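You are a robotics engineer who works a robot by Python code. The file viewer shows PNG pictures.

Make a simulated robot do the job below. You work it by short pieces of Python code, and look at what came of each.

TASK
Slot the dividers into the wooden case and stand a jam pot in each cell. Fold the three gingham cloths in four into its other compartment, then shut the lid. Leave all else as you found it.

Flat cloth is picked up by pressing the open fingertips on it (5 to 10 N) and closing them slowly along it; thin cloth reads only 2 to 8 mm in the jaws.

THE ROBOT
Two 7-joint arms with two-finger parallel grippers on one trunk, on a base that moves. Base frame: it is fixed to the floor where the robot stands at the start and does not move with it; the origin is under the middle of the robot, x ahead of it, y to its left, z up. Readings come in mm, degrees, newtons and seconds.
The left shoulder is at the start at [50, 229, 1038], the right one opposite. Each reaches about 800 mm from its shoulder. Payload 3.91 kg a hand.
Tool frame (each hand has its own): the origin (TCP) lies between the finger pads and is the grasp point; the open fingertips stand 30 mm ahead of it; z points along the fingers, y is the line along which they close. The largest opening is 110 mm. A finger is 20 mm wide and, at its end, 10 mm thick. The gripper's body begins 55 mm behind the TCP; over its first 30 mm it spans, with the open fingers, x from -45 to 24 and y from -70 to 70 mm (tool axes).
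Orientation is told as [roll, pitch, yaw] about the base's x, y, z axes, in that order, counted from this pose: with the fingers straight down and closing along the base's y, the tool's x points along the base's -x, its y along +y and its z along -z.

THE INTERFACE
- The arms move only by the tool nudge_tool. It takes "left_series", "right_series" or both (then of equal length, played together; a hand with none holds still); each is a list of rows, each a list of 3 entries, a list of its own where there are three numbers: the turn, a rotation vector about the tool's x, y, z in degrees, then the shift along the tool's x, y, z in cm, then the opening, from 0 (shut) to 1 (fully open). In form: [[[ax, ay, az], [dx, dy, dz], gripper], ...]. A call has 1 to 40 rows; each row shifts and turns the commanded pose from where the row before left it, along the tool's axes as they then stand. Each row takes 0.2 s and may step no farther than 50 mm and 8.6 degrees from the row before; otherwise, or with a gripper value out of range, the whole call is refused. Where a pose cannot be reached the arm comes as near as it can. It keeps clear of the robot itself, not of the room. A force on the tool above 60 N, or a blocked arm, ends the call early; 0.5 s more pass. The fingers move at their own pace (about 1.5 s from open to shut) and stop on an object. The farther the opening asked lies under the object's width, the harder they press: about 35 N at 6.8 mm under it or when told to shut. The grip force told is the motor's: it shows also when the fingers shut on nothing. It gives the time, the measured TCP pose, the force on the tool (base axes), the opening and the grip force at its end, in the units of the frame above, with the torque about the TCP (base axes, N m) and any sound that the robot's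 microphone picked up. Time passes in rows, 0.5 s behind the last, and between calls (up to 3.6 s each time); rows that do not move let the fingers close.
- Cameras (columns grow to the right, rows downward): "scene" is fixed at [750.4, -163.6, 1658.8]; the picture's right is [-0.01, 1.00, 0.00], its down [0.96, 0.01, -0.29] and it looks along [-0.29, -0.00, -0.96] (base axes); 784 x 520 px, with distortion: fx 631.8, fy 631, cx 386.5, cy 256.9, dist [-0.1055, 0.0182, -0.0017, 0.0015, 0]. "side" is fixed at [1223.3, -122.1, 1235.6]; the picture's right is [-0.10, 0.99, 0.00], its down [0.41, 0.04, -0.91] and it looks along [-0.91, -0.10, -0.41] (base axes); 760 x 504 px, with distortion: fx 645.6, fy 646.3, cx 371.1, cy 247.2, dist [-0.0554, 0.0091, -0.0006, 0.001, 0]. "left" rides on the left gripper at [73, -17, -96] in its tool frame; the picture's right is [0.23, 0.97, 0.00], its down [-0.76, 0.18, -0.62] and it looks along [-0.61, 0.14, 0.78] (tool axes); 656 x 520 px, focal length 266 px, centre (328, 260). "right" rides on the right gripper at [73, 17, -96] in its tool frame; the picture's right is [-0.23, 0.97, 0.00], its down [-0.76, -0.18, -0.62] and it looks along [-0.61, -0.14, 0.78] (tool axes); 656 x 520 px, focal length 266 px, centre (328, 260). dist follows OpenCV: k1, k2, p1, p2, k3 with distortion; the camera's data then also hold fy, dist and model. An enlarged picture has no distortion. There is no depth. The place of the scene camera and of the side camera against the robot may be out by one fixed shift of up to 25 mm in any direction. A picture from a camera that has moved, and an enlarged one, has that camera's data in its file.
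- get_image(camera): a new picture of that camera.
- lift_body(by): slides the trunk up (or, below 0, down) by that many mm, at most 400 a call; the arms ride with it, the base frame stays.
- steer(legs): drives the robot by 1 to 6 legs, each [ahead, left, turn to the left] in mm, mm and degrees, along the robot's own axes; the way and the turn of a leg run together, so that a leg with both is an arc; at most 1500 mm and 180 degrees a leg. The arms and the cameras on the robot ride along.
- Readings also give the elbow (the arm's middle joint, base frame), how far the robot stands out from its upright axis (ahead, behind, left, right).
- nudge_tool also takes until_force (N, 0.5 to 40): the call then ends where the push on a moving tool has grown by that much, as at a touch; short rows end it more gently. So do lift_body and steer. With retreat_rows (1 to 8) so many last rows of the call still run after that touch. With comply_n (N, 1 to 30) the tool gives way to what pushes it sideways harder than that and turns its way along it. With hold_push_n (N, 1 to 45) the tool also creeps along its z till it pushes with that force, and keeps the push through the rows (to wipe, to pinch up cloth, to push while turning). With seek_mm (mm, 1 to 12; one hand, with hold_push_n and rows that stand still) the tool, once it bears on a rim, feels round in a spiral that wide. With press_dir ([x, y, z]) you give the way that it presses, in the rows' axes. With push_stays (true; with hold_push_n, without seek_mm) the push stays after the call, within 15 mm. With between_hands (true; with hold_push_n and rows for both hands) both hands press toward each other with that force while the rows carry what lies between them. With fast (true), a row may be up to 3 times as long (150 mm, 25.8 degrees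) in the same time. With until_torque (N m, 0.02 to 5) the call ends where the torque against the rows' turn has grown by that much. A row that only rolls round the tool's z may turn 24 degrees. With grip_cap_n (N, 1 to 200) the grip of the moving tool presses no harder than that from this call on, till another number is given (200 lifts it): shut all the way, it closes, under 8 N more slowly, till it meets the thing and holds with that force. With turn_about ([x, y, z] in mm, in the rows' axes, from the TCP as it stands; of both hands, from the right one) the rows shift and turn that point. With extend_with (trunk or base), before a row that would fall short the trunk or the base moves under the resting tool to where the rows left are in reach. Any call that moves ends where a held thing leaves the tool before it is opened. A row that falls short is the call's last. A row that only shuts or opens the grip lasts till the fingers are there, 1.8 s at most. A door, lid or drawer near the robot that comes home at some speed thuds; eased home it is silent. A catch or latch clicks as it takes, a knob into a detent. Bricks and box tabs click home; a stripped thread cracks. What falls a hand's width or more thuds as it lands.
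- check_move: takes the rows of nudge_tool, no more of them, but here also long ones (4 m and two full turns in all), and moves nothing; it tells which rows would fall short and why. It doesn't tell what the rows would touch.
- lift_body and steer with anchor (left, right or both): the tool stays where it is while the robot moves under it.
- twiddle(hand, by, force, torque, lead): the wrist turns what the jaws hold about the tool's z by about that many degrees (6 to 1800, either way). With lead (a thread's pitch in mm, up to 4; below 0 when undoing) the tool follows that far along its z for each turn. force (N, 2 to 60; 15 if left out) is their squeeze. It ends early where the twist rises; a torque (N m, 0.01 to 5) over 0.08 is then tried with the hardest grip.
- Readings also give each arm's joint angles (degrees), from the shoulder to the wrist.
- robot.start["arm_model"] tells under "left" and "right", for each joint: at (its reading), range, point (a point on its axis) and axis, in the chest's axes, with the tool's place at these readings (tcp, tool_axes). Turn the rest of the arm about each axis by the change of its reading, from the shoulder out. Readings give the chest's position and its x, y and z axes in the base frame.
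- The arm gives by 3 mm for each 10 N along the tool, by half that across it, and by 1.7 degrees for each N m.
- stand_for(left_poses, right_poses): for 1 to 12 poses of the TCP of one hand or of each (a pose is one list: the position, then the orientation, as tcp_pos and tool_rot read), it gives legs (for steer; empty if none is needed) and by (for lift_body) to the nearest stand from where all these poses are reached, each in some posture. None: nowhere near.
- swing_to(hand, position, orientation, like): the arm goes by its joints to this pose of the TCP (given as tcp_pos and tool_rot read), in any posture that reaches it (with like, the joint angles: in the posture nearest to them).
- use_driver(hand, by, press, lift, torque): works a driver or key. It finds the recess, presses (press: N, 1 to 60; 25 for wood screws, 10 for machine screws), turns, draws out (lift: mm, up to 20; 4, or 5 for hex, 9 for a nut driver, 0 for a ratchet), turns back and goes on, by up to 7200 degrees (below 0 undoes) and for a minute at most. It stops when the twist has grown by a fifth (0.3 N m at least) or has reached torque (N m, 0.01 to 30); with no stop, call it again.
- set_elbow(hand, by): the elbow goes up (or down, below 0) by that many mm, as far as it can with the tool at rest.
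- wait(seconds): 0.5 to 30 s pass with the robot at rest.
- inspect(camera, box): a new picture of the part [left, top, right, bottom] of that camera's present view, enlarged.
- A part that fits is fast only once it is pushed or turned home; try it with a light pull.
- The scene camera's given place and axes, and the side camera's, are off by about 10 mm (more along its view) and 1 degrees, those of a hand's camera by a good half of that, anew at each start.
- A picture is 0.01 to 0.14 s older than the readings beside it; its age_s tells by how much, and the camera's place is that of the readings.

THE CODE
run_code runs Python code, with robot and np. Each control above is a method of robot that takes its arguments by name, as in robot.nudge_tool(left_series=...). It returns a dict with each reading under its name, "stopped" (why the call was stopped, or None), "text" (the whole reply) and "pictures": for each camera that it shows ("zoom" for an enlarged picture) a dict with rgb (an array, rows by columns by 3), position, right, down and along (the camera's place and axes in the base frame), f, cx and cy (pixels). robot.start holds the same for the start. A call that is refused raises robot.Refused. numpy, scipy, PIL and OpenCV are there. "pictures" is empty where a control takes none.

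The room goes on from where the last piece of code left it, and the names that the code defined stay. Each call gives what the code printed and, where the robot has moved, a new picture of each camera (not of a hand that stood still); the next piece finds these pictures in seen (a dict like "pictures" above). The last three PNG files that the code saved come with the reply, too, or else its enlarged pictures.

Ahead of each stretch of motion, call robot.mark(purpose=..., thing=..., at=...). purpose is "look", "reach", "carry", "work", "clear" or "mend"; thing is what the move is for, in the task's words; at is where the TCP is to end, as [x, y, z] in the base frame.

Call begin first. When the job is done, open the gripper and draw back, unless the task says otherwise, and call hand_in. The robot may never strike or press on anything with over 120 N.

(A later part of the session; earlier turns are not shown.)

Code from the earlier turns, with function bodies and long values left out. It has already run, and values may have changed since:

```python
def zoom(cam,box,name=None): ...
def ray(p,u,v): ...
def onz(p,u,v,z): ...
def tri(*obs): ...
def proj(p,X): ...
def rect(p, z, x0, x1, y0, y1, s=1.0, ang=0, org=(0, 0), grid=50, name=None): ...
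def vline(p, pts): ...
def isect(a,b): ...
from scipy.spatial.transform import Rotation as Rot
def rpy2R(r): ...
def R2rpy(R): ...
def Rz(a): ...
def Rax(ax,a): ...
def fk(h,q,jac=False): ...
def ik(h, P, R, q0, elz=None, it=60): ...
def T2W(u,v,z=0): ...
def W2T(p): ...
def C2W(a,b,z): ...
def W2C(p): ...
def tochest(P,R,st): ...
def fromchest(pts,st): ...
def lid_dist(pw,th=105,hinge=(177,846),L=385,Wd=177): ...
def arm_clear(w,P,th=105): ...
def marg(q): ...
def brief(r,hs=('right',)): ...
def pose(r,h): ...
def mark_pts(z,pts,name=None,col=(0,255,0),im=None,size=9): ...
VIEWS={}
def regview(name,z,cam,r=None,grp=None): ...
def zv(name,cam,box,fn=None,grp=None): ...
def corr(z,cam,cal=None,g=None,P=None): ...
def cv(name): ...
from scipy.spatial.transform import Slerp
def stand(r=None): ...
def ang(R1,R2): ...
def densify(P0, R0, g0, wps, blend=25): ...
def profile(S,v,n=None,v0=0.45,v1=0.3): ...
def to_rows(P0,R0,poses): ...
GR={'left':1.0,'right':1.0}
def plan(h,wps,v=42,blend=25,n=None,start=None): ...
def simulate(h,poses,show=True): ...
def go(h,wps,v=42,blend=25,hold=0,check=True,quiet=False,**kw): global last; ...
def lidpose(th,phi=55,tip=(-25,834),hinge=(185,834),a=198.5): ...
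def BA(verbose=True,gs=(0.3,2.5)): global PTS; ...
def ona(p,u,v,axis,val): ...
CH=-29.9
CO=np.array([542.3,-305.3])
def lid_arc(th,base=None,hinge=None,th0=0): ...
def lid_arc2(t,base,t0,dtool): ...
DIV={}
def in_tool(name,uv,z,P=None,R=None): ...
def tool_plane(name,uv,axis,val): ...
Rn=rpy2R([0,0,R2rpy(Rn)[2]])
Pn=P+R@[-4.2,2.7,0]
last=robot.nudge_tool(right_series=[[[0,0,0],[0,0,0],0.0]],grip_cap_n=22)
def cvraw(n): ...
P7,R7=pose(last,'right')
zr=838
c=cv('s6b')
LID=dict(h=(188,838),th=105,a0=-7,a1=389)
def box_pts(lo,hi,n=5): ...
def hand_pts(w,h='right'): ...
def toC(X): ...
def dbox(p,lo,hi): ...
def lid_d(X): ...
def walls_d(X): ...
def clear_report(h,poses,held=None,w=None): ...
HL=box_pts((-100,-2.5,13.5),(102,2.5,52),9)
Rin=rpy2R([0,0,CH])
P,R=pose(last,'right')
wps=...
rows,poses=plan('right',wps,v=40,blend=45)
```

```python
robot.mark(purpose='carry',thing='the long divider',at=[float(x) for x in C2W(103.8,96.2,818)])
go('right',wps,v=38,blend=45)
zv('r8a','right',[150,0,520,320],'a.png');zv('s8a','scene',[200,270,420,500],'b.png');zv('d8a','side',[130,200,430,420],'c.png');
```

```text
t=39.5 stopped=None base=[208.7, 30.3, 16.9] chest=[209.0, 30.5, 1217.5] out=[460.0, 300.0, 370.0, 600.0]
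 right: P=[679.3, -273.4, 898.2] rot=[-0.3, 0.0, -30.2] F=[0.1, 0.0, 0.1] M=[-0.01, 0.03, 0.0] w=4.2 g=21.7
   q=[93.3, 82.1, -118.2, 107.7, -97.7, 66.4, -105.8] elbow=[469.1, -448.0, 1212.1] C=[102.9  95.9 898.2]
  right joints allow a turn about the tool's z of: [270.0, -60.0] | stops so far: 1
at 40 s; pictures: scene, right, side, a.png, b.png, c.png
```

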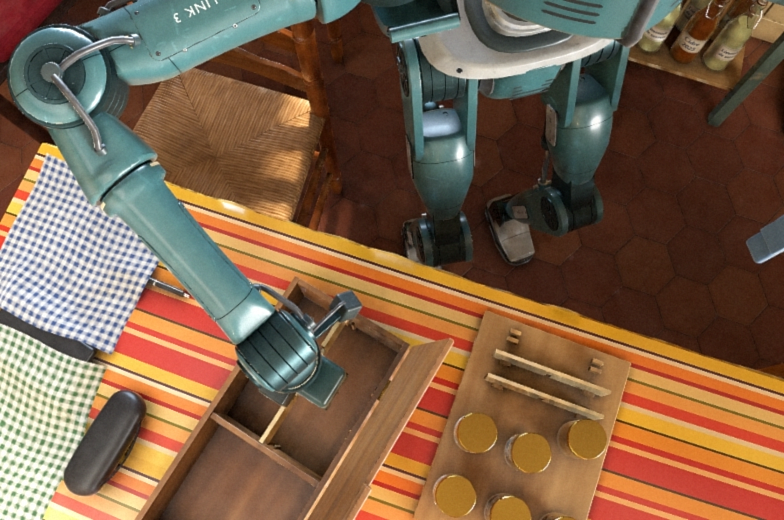

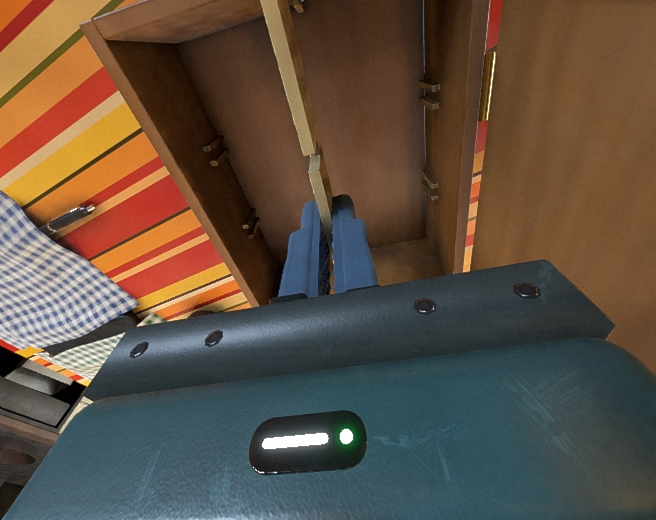

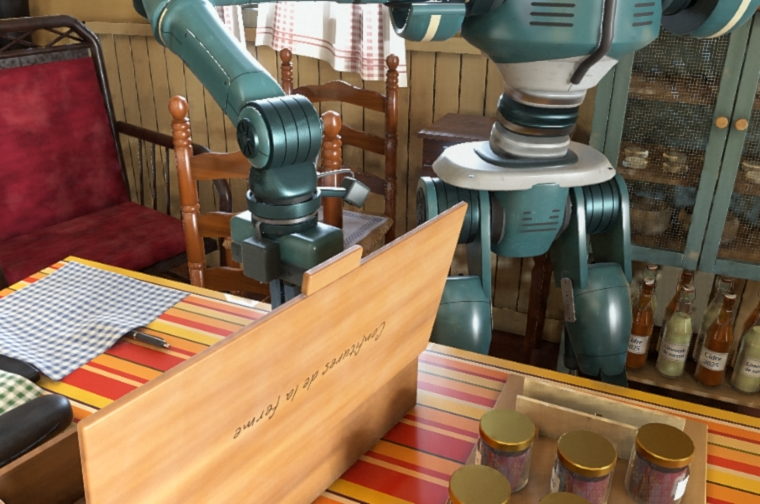

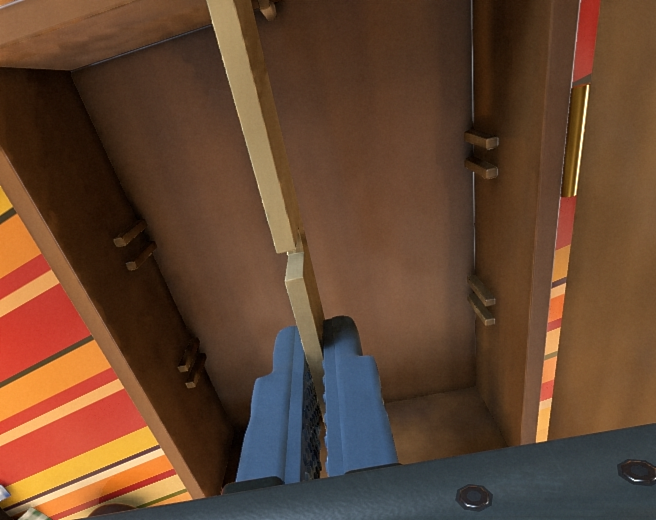

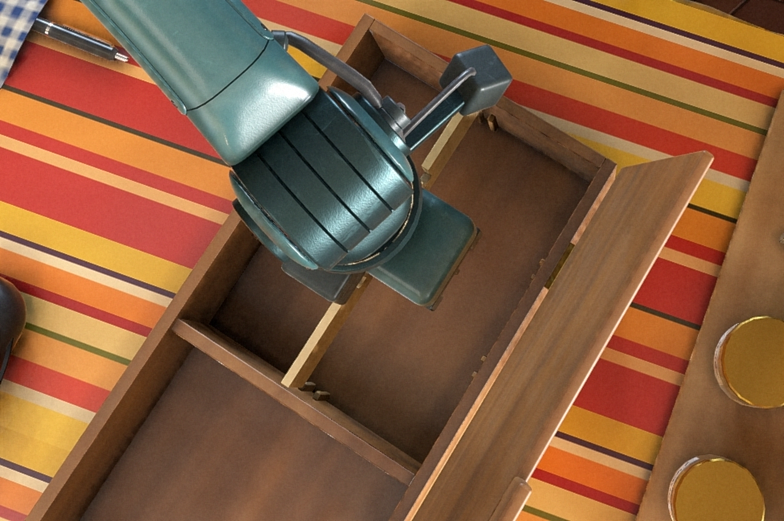

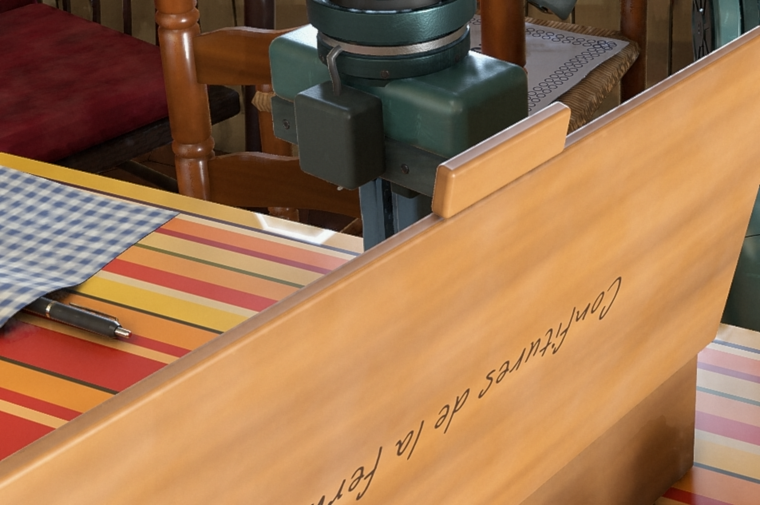

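```python
zv('s8b','scene',[230,405,320,465],'a.png');zv('s8c','scene',[295,290,385,350],'b.png');zv('r8b','right',[60,0,330,200],'c.png');
```

```text
at 40 s; pictures: a.png, b.png, c.png
```

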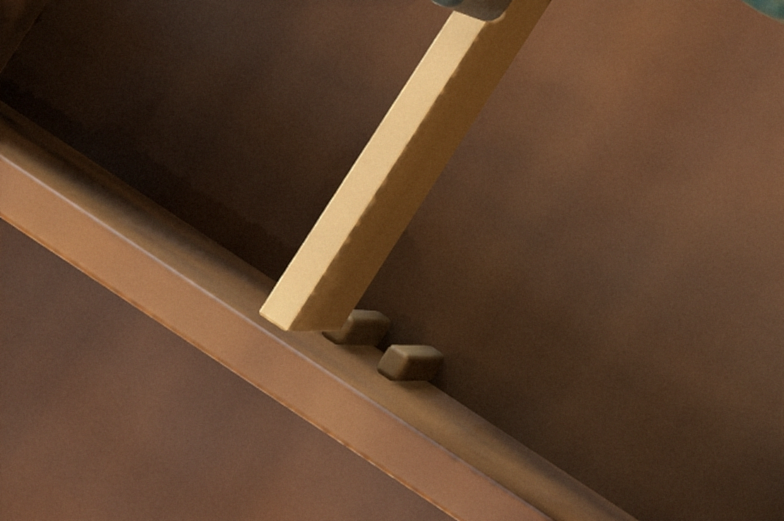

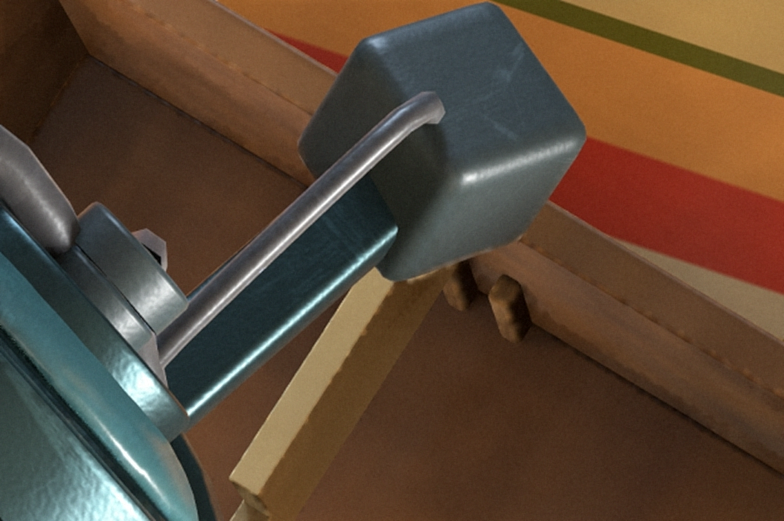

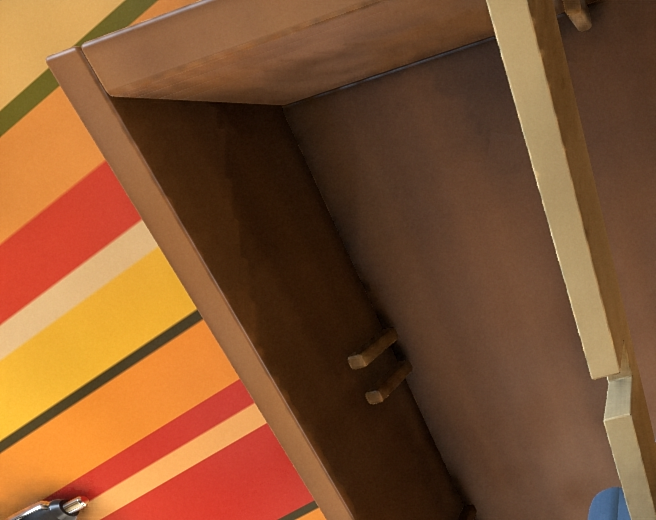

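```python
c=cv('s8b')
for zt in (883,886):
    print('ztop',zt,'far end top',[W2C(onz(c,*uv,zt)) for uv in [(259,312),(288,331),(453,11)]],'bottom',W2C(onz(c,340,329,zt-38)))
print('far rails',[W2C(onz(c,*uv,801)) for uv in [(339,326),(394,363)]],'wall top edge',[W2C(onz(c,*uv,838)) for uv in [(0,153),(548,519),(0,217),(456,519)]])
c=cv('s8c')
print('near rails',[W2C(onz(c,*uv,801)) for uv in [(505,291)]],'foot',[W2C(onz(c,*uv,766)) for uv in [(512,330),(459,298)]],'floor line',[W2C(onz(c,*uv,766)) for uv in [(92,58),(783,476)]],'rim',[W2C(onz(c,*uv,838)) for uv in [(783,400),(783,348)]])
print('div',[W2C(onz(c,*uv,884.7)) for uv in [(230,480),(261,494),(345,297),(372,312)]])
c=cvraw('r8a')
print('hand: rails',[W2C(onz(c,*uv,801)) for uv in [(118,242),(131,266),(182,369),(190,385),(493,143),(493,174),(490,302),(490,321)]])
print('hand: floor',[W2C(onz(c,*uv,766)) for uv in [(71,71),(476,385),(472,0),(390,401),(210,27)]])
print('hand: rim',[W2C(onz(c,*uv,838)) for uv in [(0,152),(200,497),(556,0),(522,443),(580,0),(536,441)]])
print('hand: div',[W2C(onz(c,*uv,884.7)) for uv in [(207,0),(234,0),(277,253),(295,251),(286,279),(302,277)]])
c=cvraw('r8b');print('corner',[W2C(onz(c,*uv,838)) for uv in [(47,58),(110,96)]],W2C(onz(c,285,105,766)),'rail foot',W2C(onz(c,583,22,766)))
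```

```text
ztop 883 far end top [array([198. ,  93.9, 883. ]), array([198.,  99., 883.]), array([148.1,  94.2, 883. ])] bottom [197.5  99.1 845. ]
ztop 886 far end top [array([197.7,  94.4, 886. ]), array([197.7,  99.5, 886. ]), array([148. ,  94.8, 886. ])] bottom [197.2  99.6 848. ]
far rails [array([201.4,  91.6, 801. ]), array([201.5, 102.3, 801. ])] wall top edge [array([203.8,  38.2, 838. ]), array([204.6, 140.6, 838. ]), array([211.6,  43.7, 838. ]), array([211.9, 128.6, 838. ])]
near rails [array([  4.7, 102.6, 801. ])] foot [array([  5.1, 101.9, 766. ]), array([  5.1,  91.4, 766. ])] floor line [array([  2.4,  15.6, 766. ]), array([  2.6, 153.6, 766. ])] rim [array([  1.8, 153.9, 838. ]), array([ -5.1, 149.7, 838. ])]
div [array([ 59.7,  95.7, 884.7]), array([ 59.1, 100.7, 884.7]), array([ 28.5,  95.6, 884.7]), array([ 28.3, 100.2, 884.7])]
hand: rails [array([ 67.5,  13.8, 801. ]), array([ 78.3,  14.3, 801. ]), array([134.1,  14.1, 801. ]), array([144.6,  14.1, 801. ]), array([ 67.6, 173.9, 801. ]), array([ 78.5, 174. , 801. ]), array([133.8, 173.5, 801. ]), array([143.9, 173.6, 801. ])]
hand: floor [array([  6.6,  12.4, 766. ]), array([206.9, 176.4, 766. ]), array([ 23.3, 176.2, 766. ]), array([206.7, 120.7, 766. ]), array([  7.2,  74.1, 766. ])]
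hand: rim [array([ 27.6,   9.3, 838. ]), array([193.6,   7.6, 838. ]), array([ 31.7, 178.1, 838. ]), array([194. , 178.1, 838. ]), array([ 33.2, 184.4, 838. ]), array([194.3, 184.8, 838. ])]
hand: div [array([ 16.9,  93.7, 884.7]), array([ 18.1,  98.7, 884.7]), array([ 65.1,  93.3, 884.7]), array([ 65.7,  97.9, 884.7]), array([ 72.2,  93.7, 884.7]), array([ 72.7,  98. , 884.7])]
corner [array([ -1.5,   3.7, 838. ]), array([  5.9,  11.1, 838. ])] [  6.5  12.8 766. ] rail foot [  9.4  98.9 766. ]
at 40 s; pictures: none, as the robot has not moved
```

```python
def dC(a,b,z): return Rz(CH)@np.array([a,b,z],float)
def step(h,d,yaw=None,R=None,g=None,n=2,hold=0,**kw):
    global last
    P0,R0=pose(last,h);R1=R if R is not None else (rpy2R([0,0,yaw]) if yaw is not None else R0)
    g=GR[h] if g is None else g
    sl=Slerp([0,1],Rot.from_matrix([R0,R1]))
    poses=[(P0+np.array(d)*t,sl(t).as_matrix(),GR[h]+(g-GR[h])*t) for t in np.arange(1,n+1)/n]
    rows=to_rows(P0,R0,poses)+[[[0,0,0],[0,0,0],g]]*hold
    last=robot.nudge_tool(**{h+'_series':rows},**kw);GR[h]=g;brief(last,(h,));return last
step('right',dC(5.8,-0.6,-6),yaw=-29.8)
zv('s9b','scene',[230,405,320,465],'a.png');zv('s9c','scene',[295,290,385,350],'b.png');zv('r9a','right',[150,0,520,320],'c.png');
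```

```text
t=40.2 stopped=None base=[208.7, 30.3, 16.9] chest=[209.0, 30.5, 1217.5] out=[460.0, 300.0, 370.0, 590.0]
 right: P=[683.8, -277.3, 892.5] rot=[0.2, 0.3, -29.8] F=[-0.1, 0.5, -0.2] M=[-0.08, -0.01, -0.01] w=4.2 g=21.5
   q=[92.6, 81.6, -118.3, 105.9, -96.8, 65.1, -107.8] elbow=[471.0, -447.1, 1211.0] C=[108.7  94.8 892.5]
  right joints allow a turn about the tool's z of: [280.0, -60.0] | stops so far: 1
at 40 s; pictures: scene, right, side, a.png, b.png, c.png
```

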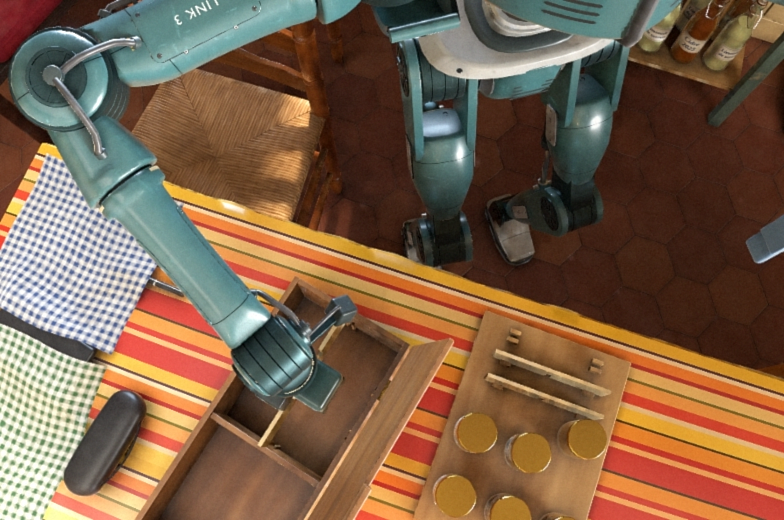

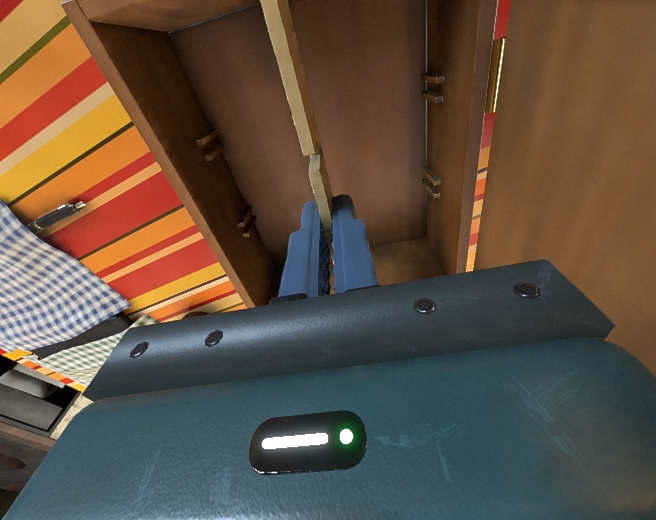

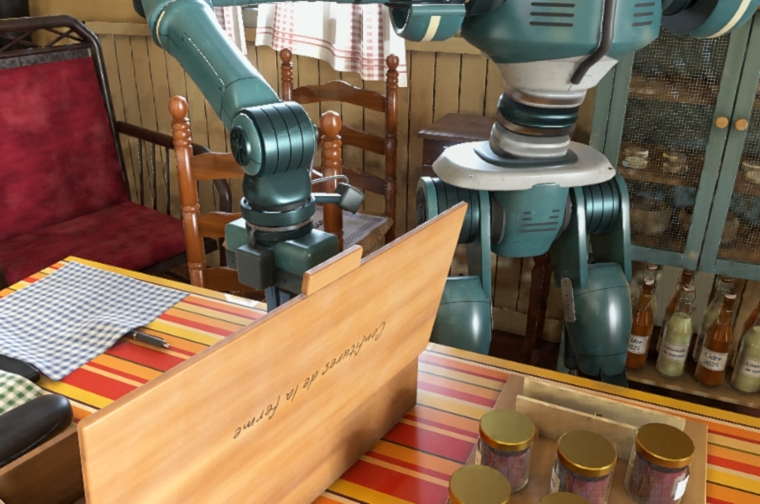

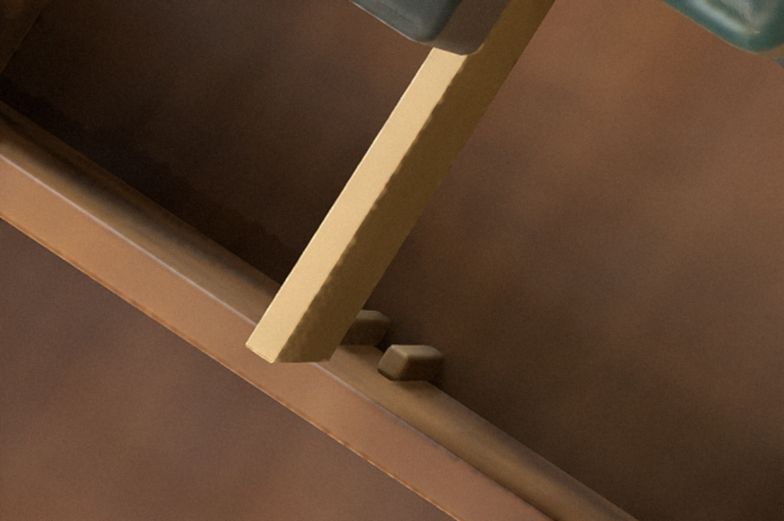

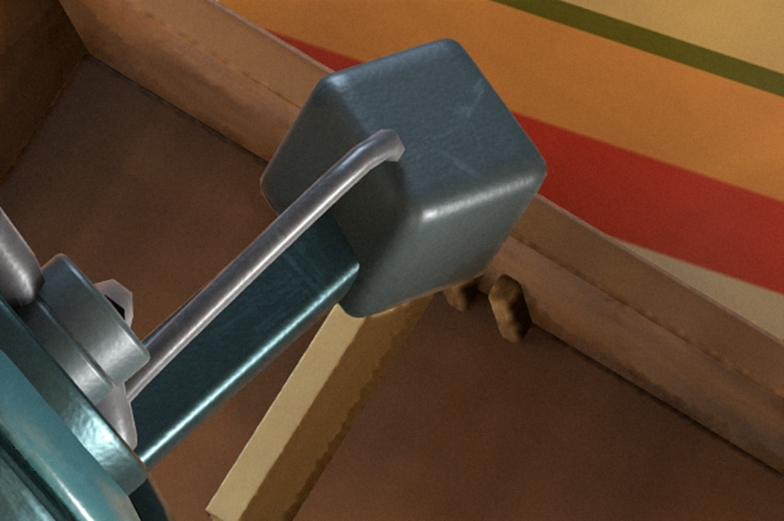

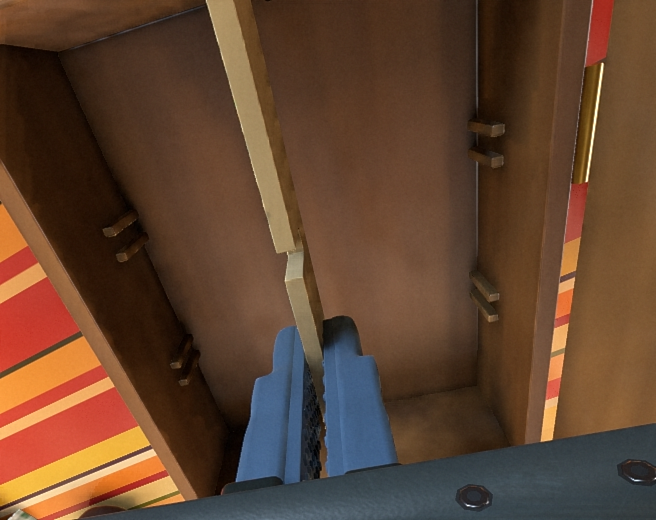

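```python
c=cv('s9b');zt=879
print('far end top',[W2C(onz(c,*uv,zt)) for uv in [(245,345),(273,363),(433,48)]],'bottom',W2C(onz(c,329,359,zt-38)))
print('wall',[W2C(onz(c,*uv,838)) for uv in [(300,354),(400,419)]])
c=cv('s9c');print('div',[W2C(onz(c,*uv,zt)) for uv in [(205,510),(338,304),(362,321)]],'bottom edge',[W2C(onz(c,*uv,zt-38)) for uv in [(294,519),(433,297)]])
c=cvraw('r9a')
print('hand: rails',[W2C(onz(c,*uv,801)) for uv in [(108,232),(121,257),(176,365),(184,382),(499,131),(498,162),(494,298),(494,318)]])
print('hand: div',[W2C(onz(c,*uv,zt)) for uv in [(207,0),(234,0),(277,253),(295,251),(286,279),(302,277)]])
```

```text
far end top [array([203.2,  94.1, 879. ]), array([203.2,  99. , 879. ]), array([154.2,  94. , 879. ])] bottom [202.4  99.5 841. ]
wall [array([204.4,  94.8, 838. ]), array([204.3, 113.2, 838. ])]
div [array([ 64.9,  94. , 879. ]), array([ 29.3,  94.3, 879. ]), array([ 29.6,  98.7, 879. ])] bottom edge [array([ 56.4,  99.7, 841. ]), array([ 16.5,  99.6, 841. ])]
hand: rails [array([ 67.8,  14. , 801. ]), array([ 78.4,  14.3, 801. ]), array([134.,  15., 801.]), array([144.5,  14.9, 801. ]), array([ 68.1, 173.7, 801. ]), array([ 78.3, 173.6, 801. ]), array([134.2, 173.4, 801. ]), array([144.5, 173.7, 801. ])]
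hand: div [array([ 22.6,  92. , 879. ]), array([ 23.8,  97. , 879. ]), array([ 71.,  92., 879.]), array([ 71.5,  96.7, 879. ]), array([ 78. ,  92.5, 879. ]), array([ 78.5,  96.8, 879. ])]
at 40 s; pictures: none, as the robot has not moved
```

```python
def rel(h,dw,n=3,turn=(0,0,0),g=None,hold=0,Rref=None,**kw):
    # shift dw (base axes) with no re-basing on noisy readings
    global last
    R0=Rref if Rref is not None else pose(last,h)[1];g=GR[h] if g is None else g
    d=R0.T@np.array(dw,float)/10/n
    rows=[[[float(t)/n for t in turn],[float(x) for x in d],float(GR[h]+(g-GR[h])*(i+1)/n)] for i in range(n)]+[[[0,0,0],[0,0,0],float(g)]]*hold
    last=robot.nudge_tool(**{h+'_series':rows},**kw);GR[h]=g;brief(last,(h,));return last
Rv=rpy2R([0.1,0.15,-29.8])
rel('right',dC(0.1,0,-37),n=8,Rref=Rv,until_force=4)
zv('s9b','scene',[230,405,320,465],'a.png');zv('s9c','scene',[295,290,385,350],'b.png');zv('r9a','right',[150,0,520,320],'c.png');
```

```text
t=42.2 stopped=None base=[208.7, 30.3, 16.9] chest=[208.7, 30.6, 1218.4] out=[460.0, 300.0, 370.0, 590.0]
 right: P=[684.0, -276.9, 855.5] rot=[0.2, 0.2, -29.7] F=[0.4, -0.3, -0.4] M=[0.04, 0.05, 0.01] w=4.2 g=21.4
   q=[90.5, 77.8, -123.6, 102.3, -97.5, 57.6, -106.8] elbow=[488.0, -436.9, 1208.1] C=[108.7  95.3 855.5]
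  right joints allow a turn about the tool's z of: [280.0, -60.0] | stops so far: 1
at 42 s; pictures: scene, right, side, a.png, b.png, c.png
```

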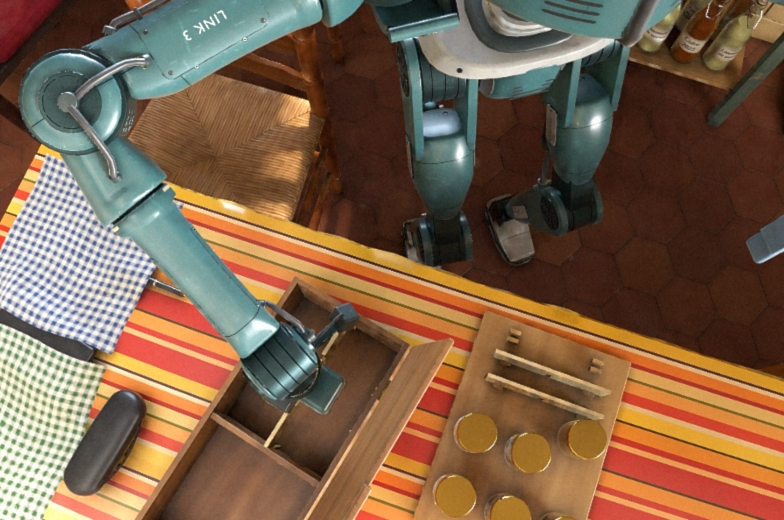

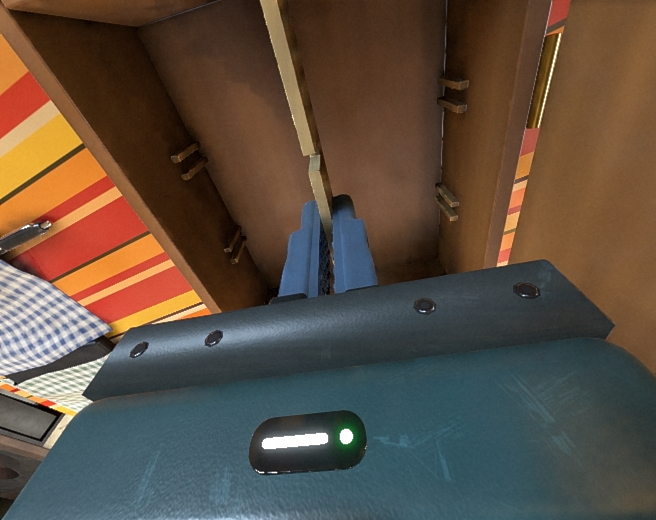

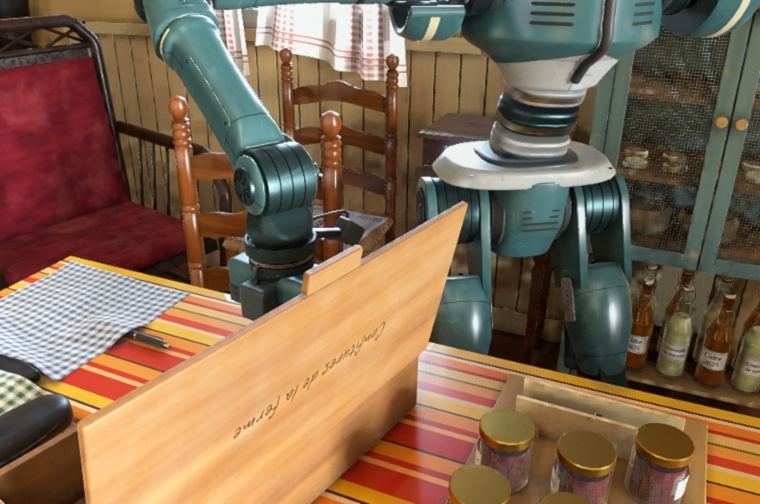

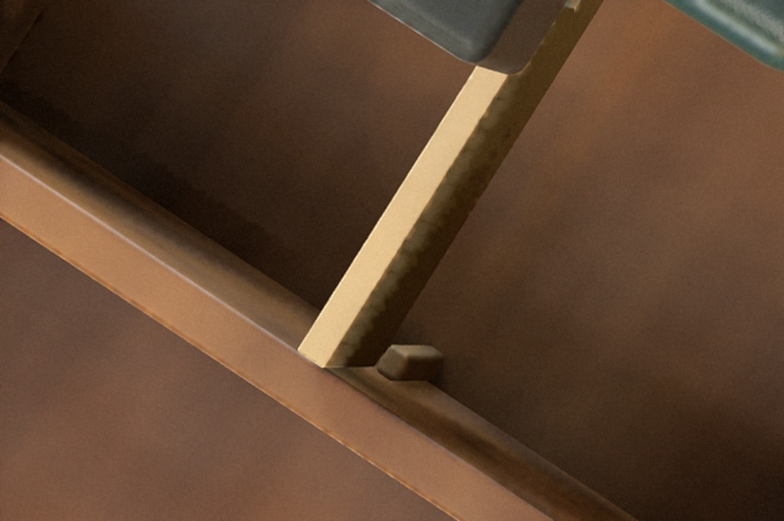

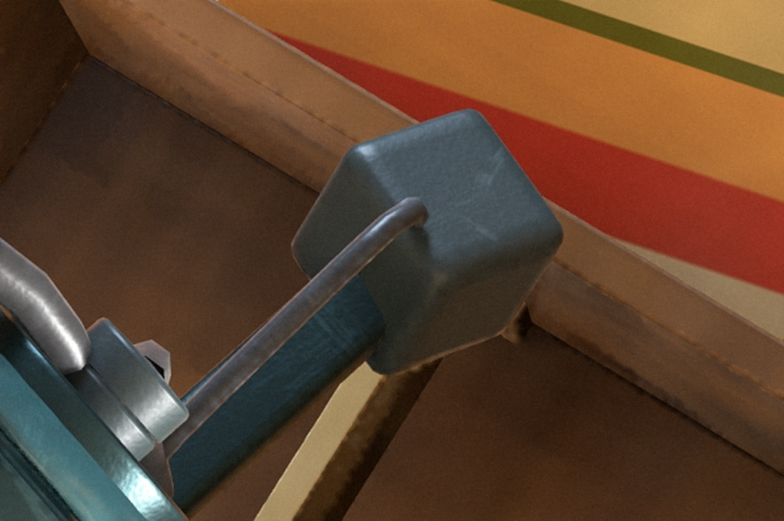

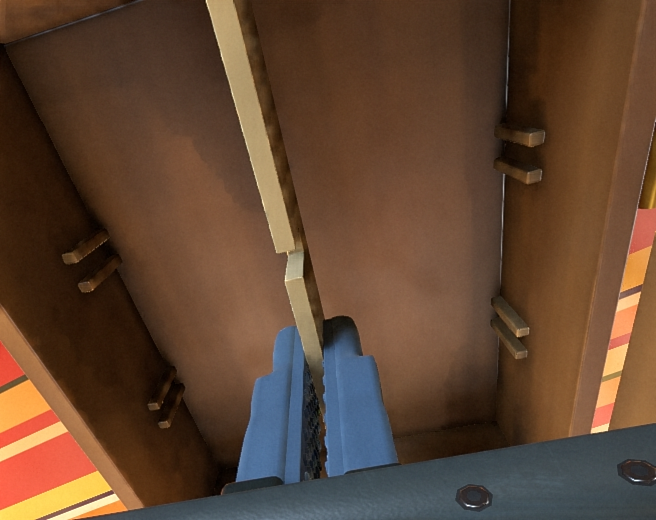

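```python
c=cv('s9b');zt=842
print('far end top',[W2C(onz(c,*uv,zt)) for uv in [(298,349),(326,367),(476,67),(507,75)]],'bottom',[W2C(onz(c,*uv,zt-38)) for uv in [(375,366),(601,0)]])
print('rail inner',[W2C(onz(c,*uv,801)) for uv in [(377,369),(391,346)]])
c=cv('s8b');print('rail1',[W2C(onz(c,*uv,801)) for uv in [(324,333),(339,344),(356,318),(377,369),(395,381)]],'feet',[W2C(onz(c,*uv,766)) for uv in [(390,321),(444,355),(377,346),(431,380)]])
c=cv('s9c');print('div',[W2C(onz(c,*uv,zt)) for uv in [(255,519),(339,386),(291,519),(381,377)]],'bottom edge',[W2C(onz(c,*uv,zt-38)) for uv in [(337,519),(439,361)]])
c=cv('s8c');print('near rail2 top',[W2C(onz(c,*uv,801)) for uv in [(489,297),(502,276),(520,287),(506,309)]],'feet',[W2C(onz(c,*uv,766)) for uv in [(502,335),(517,343),(449,302),(463,311)]])
c=cvraw('r9a')
print('hand: rails',[W2C(onz(c,*uv,801)) for uv in [(68,259),(84,288),(153,406),(163,425),(538,137),(535,176),(523,331),(521,355)]])
print('hand: div',[W2C(onz(c,*uv,zt)) for uv in [(207,0),(234,0),(277,253),(295,251),(286,279),(302,277)]])
```

```text
far end top [array([203.5,  94.8, 842. ]), array([203.5,  99.9, 842. ]), array([154.8,  94.8, 842. ]), array([153.3,  99.5, 842. ])] bottom [array([203.2, 100.4, 804. ]), array([137.2,  99.9, 804. ])]
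rail inner [array([203.7, 100.5, 801. ]), array([199.6, 100.4, 801. ])]
rail1 [array([203.5,  90.1, 801. ]), array([203.7,  93.1, 801. ]), array([199. ,  93.2, 801. ]), array([203.7, 100.5, 801. ]), array([203.7, 104. , 801. ])] feet [array([199.7,  92.7, 766. ]), array([199.5, 103.4, 766. ]), array([204.1,  93.1, 766. ]), array([203.9, 103.8, 766. ])]
div [array([ 59.6,  94.8, 842. ]), array([ 35.7,  94.8, 842. ]), array([ 56.7,  99.5, 842. ]), array([ 31.2,  99.5, 842. ])] bottom edge [array([ 50.1,  99.6, 804. ]), array([ 20.2, 100. , 804. ])]
near rail2 top [array([  6.9, 100.9, 801. ]), array([  2.8, 100.9, 801. ]), array([  2.9, 104.4, 801. ]), array([  7.1, 104.3, 801. ])] feet [array([  6.7, 100.9, 766. ]), array([  6.5, 103.8, 766. ]), array([  6.5,  90.3, 766. ]), array([  6.6,  93.1, 766. ])]
hand: rails [array([ 67.4,  14.4, 801. ]), array([ 78.1,  14.2, 801. ]), array([133. ,  14.9, 801. ]), array([143.9,  14.6, 801. ]), array([ 66.8, 173.2, 801. ]), array([ 77.4, 173.2, 801. ]), array([132.5, 173. , 801. ]), array([143.5, 172.9, 801. ])]
hand: div [array([ 22.5,  92.4, 842. ]), array([ 23.7,  97.5, 842. ]), array([ 70.8,  92.5, 842. ]), array([ 71.4,  97.1, 842. ]), array([ 77.9,  93. , 842. ]), array([ 78.3,  97.3, 842. ])]
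at 42 s; pictures: none, as the robot has not moved
```

```python
d1=Rv.T@dC(0,-0.6,-1)/10;d2=Rv.T@dC(0,0,-4.5)/10
rows=[[[0,0,0],[float(x) for x in d1],0.0]]+[[[0,0,0],[float(x) for x in d2],0.0]]*7+[[[0,0,0],[float(x)/2 for x in d2],0.0]]*5
last=robot.nudge_tool(right_series=rows,until_force=5);brief(last)
zv('s9b','scene',[230,405,320,465],'a.png');zv('r9a','right',[150,0,520,320],'c.png');
```

```text
t=43.7 stopped=stopped in row 5 (right hand): the force on the tool changed by as much as was asked; the commanded pose now lies on the row's line, as far along as the tool got base=[208.7, 30.3, 16.9] chest=[208.6, 30.7, 1217.7] out=[460.0, 300.0, 370.0, 590.0]
 right: P=[683.3, -276.2, 846.7] rot=[0.2, 0.2, -29.7] F=[-0.4, -0.1, 0.8] M=[0.0, -0.04, -0.02] w=4.2 g=21.8
   q=[89.3, 77.0, -123.9, 101.6, -97.8, 56.1, -106.6] elbow=[491.1, -434.9, 1205.9] C=[107.7  95.5 846.7]
  right joints allow a turn about the tool's z of: [280.0, -60.0] | stops so far: 1 | stopped in row 5 (right hand): the force on the tool changed by as much as was asked; the commanded pose now lies on the row's line, as far along as the tool got
at 44 s; pictures: scene, right, side, a.png, c.png
```

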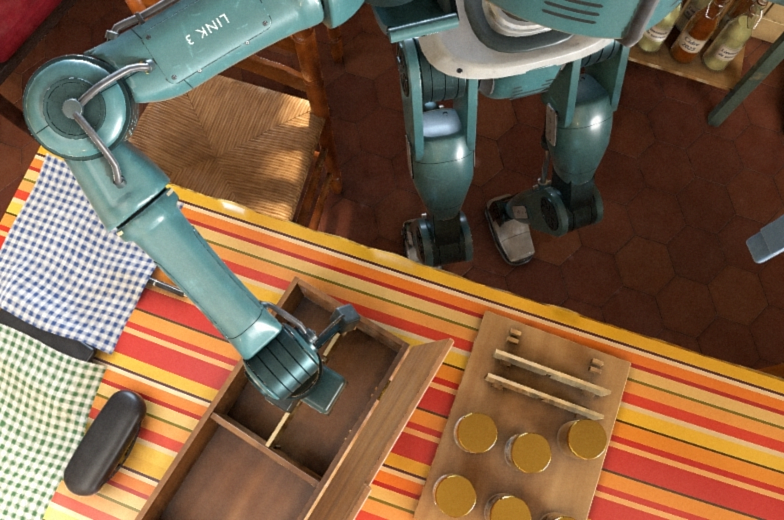

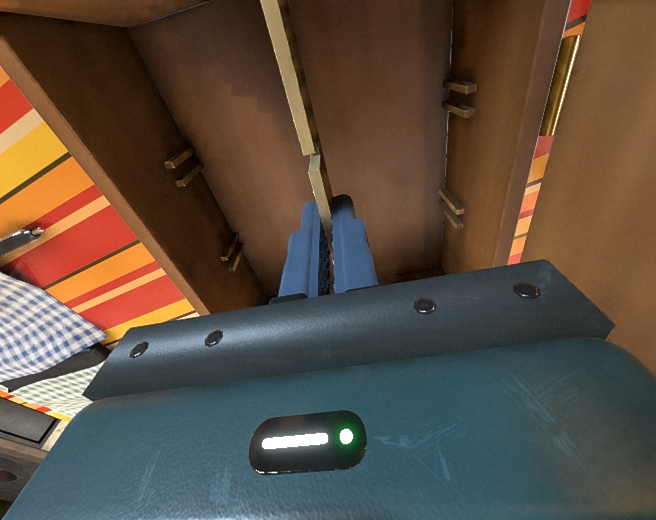

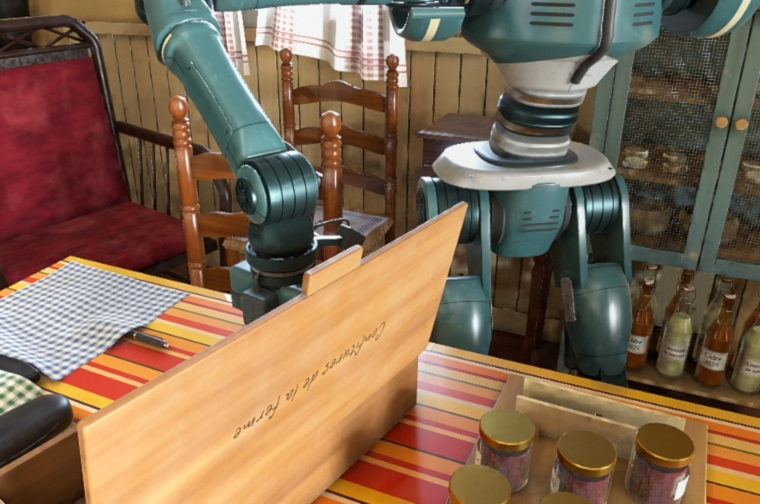

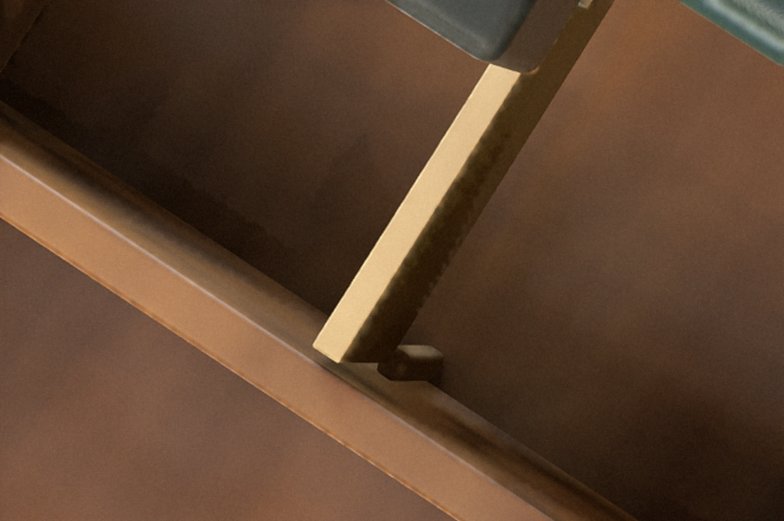

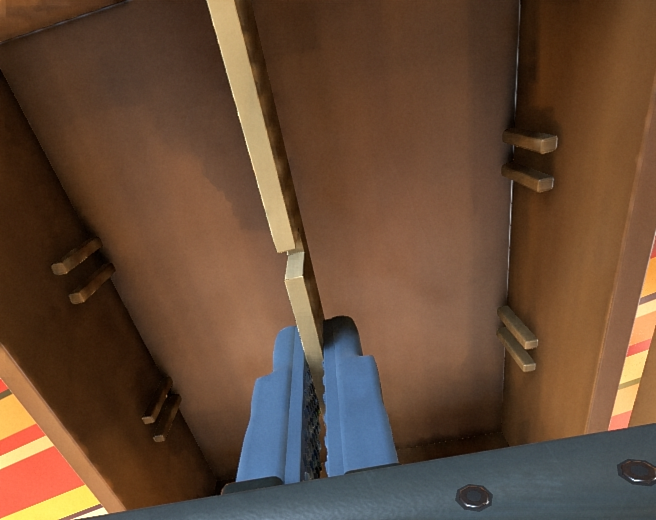

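```python
c=cv('s9b');zt=833.2
print('far end top',[W2C(onz(c,*uv,zt)) for uv in [(312,346),(340,362),(491,64),(520,73)]],'bottom',[W2C(onz(c,*uv,799)) for uv in [(385,361),(399,346),(613,0)]])
print('rail inner',[W2C(onz(c,*uv,799)) for uv in [(377,369),(391,346)]])
c=cvraw('r9a')
for zz in (801,798):print('hand: rails',[W2C(onz(c,*uv,zz)) for uv in [(58,269),(75,298),(147,420),(158,438),(550,143),(546,184),(531,343),(529,367)]])
print('hand: div',[W2C(onz(c,*uv,zt)) for uv in [(207,0),(234,0),(277,253),(295,251),(286,279),(302,277)]])
```

```text
far end top [array([202.9,  94.9, 833.2]), array([202.6,  99.9, 833.2]), array([153.6,  95. , 833.2]), array([152.4,  99.7, 833.2])] bottom [array([202.2, 100.6, 799. ]), array([199.2, 101.2, 799. ]), array([136.3, 100.8, 799. ])]
rail inner [array([203.9, 100.2, 799. ]), array([199.8, 100.1, 799. ])]
hand: rails [array([ 67.2,  14.6, 801. ]), array([ 77.6,  14.5, 801. ]), array([133.1,  14.4, 801. ]), array([143.5,  14.6, 801. ]), array([ 66.6, 173.1, 801. ]), array([ 77.4, 173. , 801. ]), array([132.3, 172.7, 801. ]), array([143.1, 172.8, 801. ])]
hand: rails [array([ 67.8,  12.7, 798. ]), array([ 78.4,  12.6, 798. ]), array([135.1,  12.5, 798. ]), array([145.6,  12.7, 798. ]), array([ 67.2, 174.4, 798. ]), array([ 78.2, 174.3, 798. ]), array([134.2, 174. , 798. ]), array([145.2, 174.1, 798. ])]
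hand: div [array([ 21.7,  92.4, 833.2]), array([ 22.8,  97.4, 833.2]), array([ 70. ,  92.5, 833.2]), array([ 70.5,  97.1, 833.2]), array([ 77. ,  92.9, 833.2]), array([ 77.5,  97.3, 833.2])]
at 44 s; pictures: none, as the robot has not moved
```

```python
def rowsW(steps,Rref,g):
    return [[[0,0,0],[float(x) for x in Rref.T@np.array(s)/10],float(g)] for s in steps]
rows=rowsW([dC(0.4,-1.5,0.6),dC(0,0,-1.5)]+[dC(0,0,-4.5)]*6+[dC(0,0,-2)]*5,Rv,0)
last=robot.nudge_tool(right_series=rows,until_force=5);brief(last)
zv('s9b','scene',[230,405,320,465],'a.png');zv('r9a','right',[150,0,520,320],'c.png');
```

```text
t=46.8 stopped=stopped in row 13 (right hand): the force on the tool changed by as much as was asked; the commanded pose now lies on the row's line, as far along as the tool got base=[208.7, 30.3, 16.9] chest=[208.7, 30.7, 1217.7] out=[460.0, 300.0, 370.0, 580.0]
 right: P=[683.3, -278.4, 812.9] rot=[0.1, 0.2, -29.7] F=[0.1, 0.0, 0.3] M=[0.0, 0.06, 0.0] w=4.2 g=21.7
   q=[84.1, 73.5, -124.6, 97.3, -98.0, 50.4, -106.4] elbow=[505.0, -425.0, 1195.9] C=[108.8  93.6 812.9]
  right joints allow a turn about the tool's z of: [280.0, -60.0] | stops so far: 1 | stopped in row 13 (right hand): the force on the tool changed by as much as was asked; the commanded pose now lies on the row's line, as far along as the tool got
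at 47 s; pictures: scene, right, side, a.png, c.png
```

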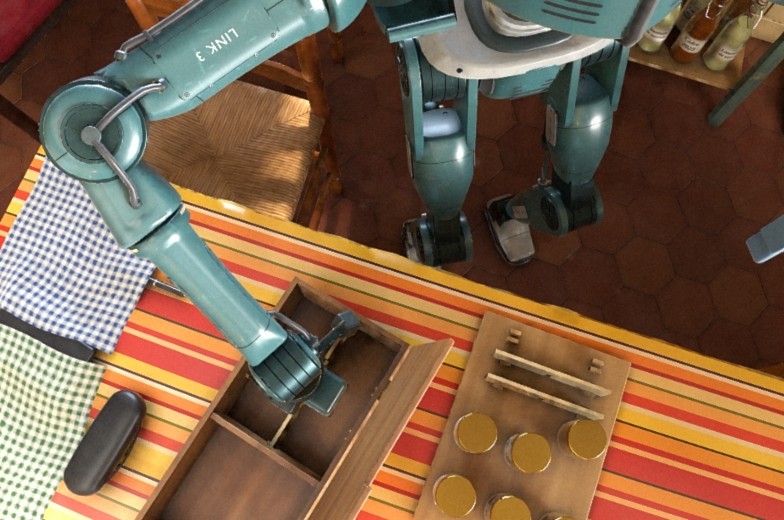

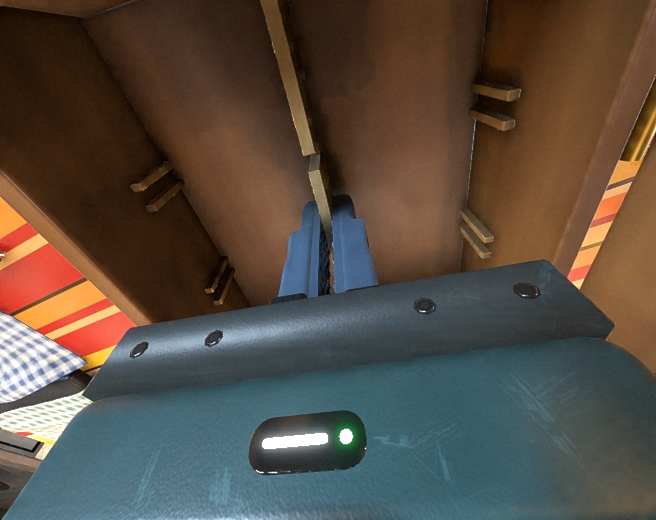

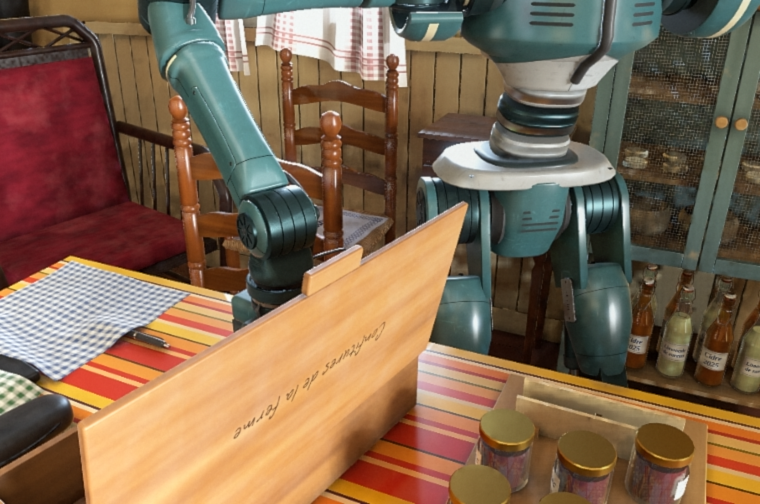

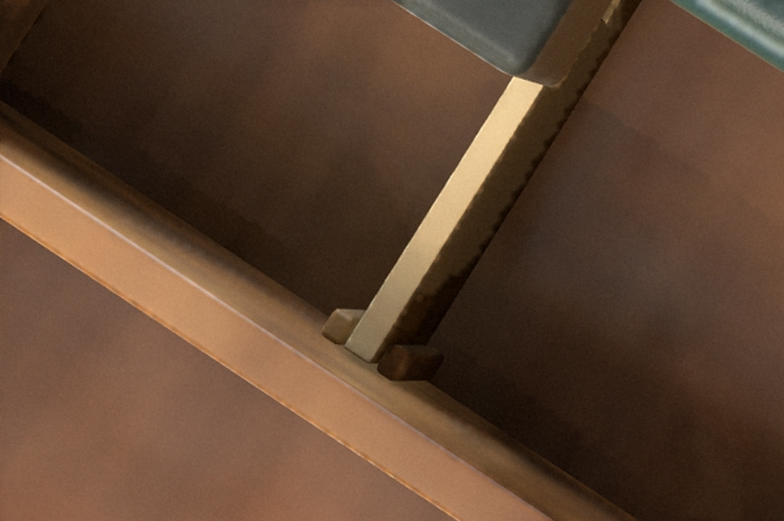

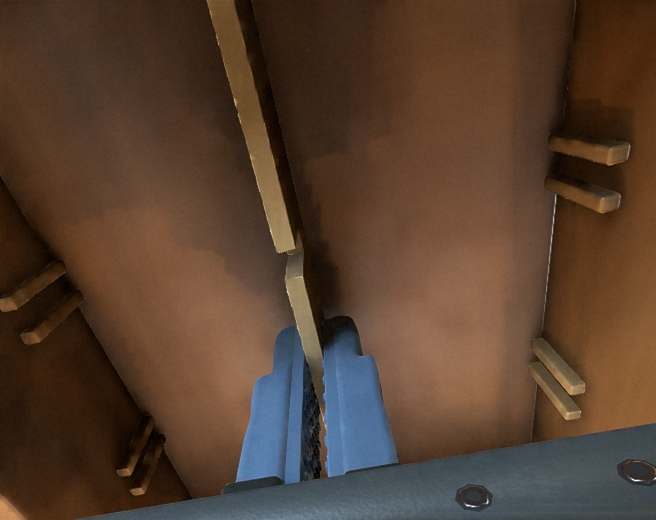

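```python
TOLD=np.array([3.6,-3.4,0])
cA=(DIV['A0']+DIV['A1'])/2+TOLD;Rp=rpy2R([0,0,-109.2]);gA=cA-23*Rp[:,0]
robot.mark(purpose='clear',thing='the long divider',at=[683.,-278.,880.])
last=robot.nudge_tool(right_series=[[[0,0,0],[0,0,0],0.18]]);GR['right']=0.18
P,R=pose(last,'right')
wps=[(P+[0,0,75],Rin,0.18),(C2W(-60,110,895),rpy2R([0,0,-60]),0.18),(C2W(-110,230,890),rpy2R([0,0,-95]),0.18),(np.r_[gA[:2],882],Rp,0.18),(np.r_[gA[:2],842],Rp,0.18)]
rows,poses=plan('right',wps,v=44,blend=40);clear_report('right',poses)
robot.mark(purpose='reach',thing='a short divider',at=[float(gA[0]),float(gA[1]),814.])
go('right',wps,v=44,blend=40)
zv('r10a','right',[220,0,460,300],'a.png');zv('s10','scene',[200,270,420,500],'b.png');
```

```text
hand-lid [43, 52, 54, 49, 44, 47, 46, 34, 25, 25, 30, 35, 43, 67, 72, 72] 
hand-walls [52, 60, 65, 38, 24, 29, 47, 56, 65, 76, 91, 107, 131, 155, 145, 139] 
arm-lid [94, 102, 107, 105, 102, 101, 97, 84, 75, 72, 68, 58, 52, 49, 33, 24] 
held [] 
q [  78.7   32.2 -109.8   97.5 -104.    66.1   16.1] err 0.0
t=50.9 stopped=None base=[208.7, 30.3, 16.9] chest=[208.7, 30.8, 1217.2] out=[510.0, 300.0, 370.0, 440.0]
 right: P=[655.2, 31.7, 842.6] rot=[0.1, 0.0, -109.2] F=[0.1, -0.9, -0.1] M=[0.13, 0.04, 0.0] w=19.2 g=0.0
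   q=[77.7, 32.4, -108.2, 97.6, -104.8, 67.2, 15.9] elbow=[619.0, -241.2, 1153.1] C=[-70.1 348.4 842.6]
  right joints allow a turn about the tool's z of: [160.0, -190.0] | stops so far: 1
at 51 s; pictures: scene, right, side, a.png, b.png
```

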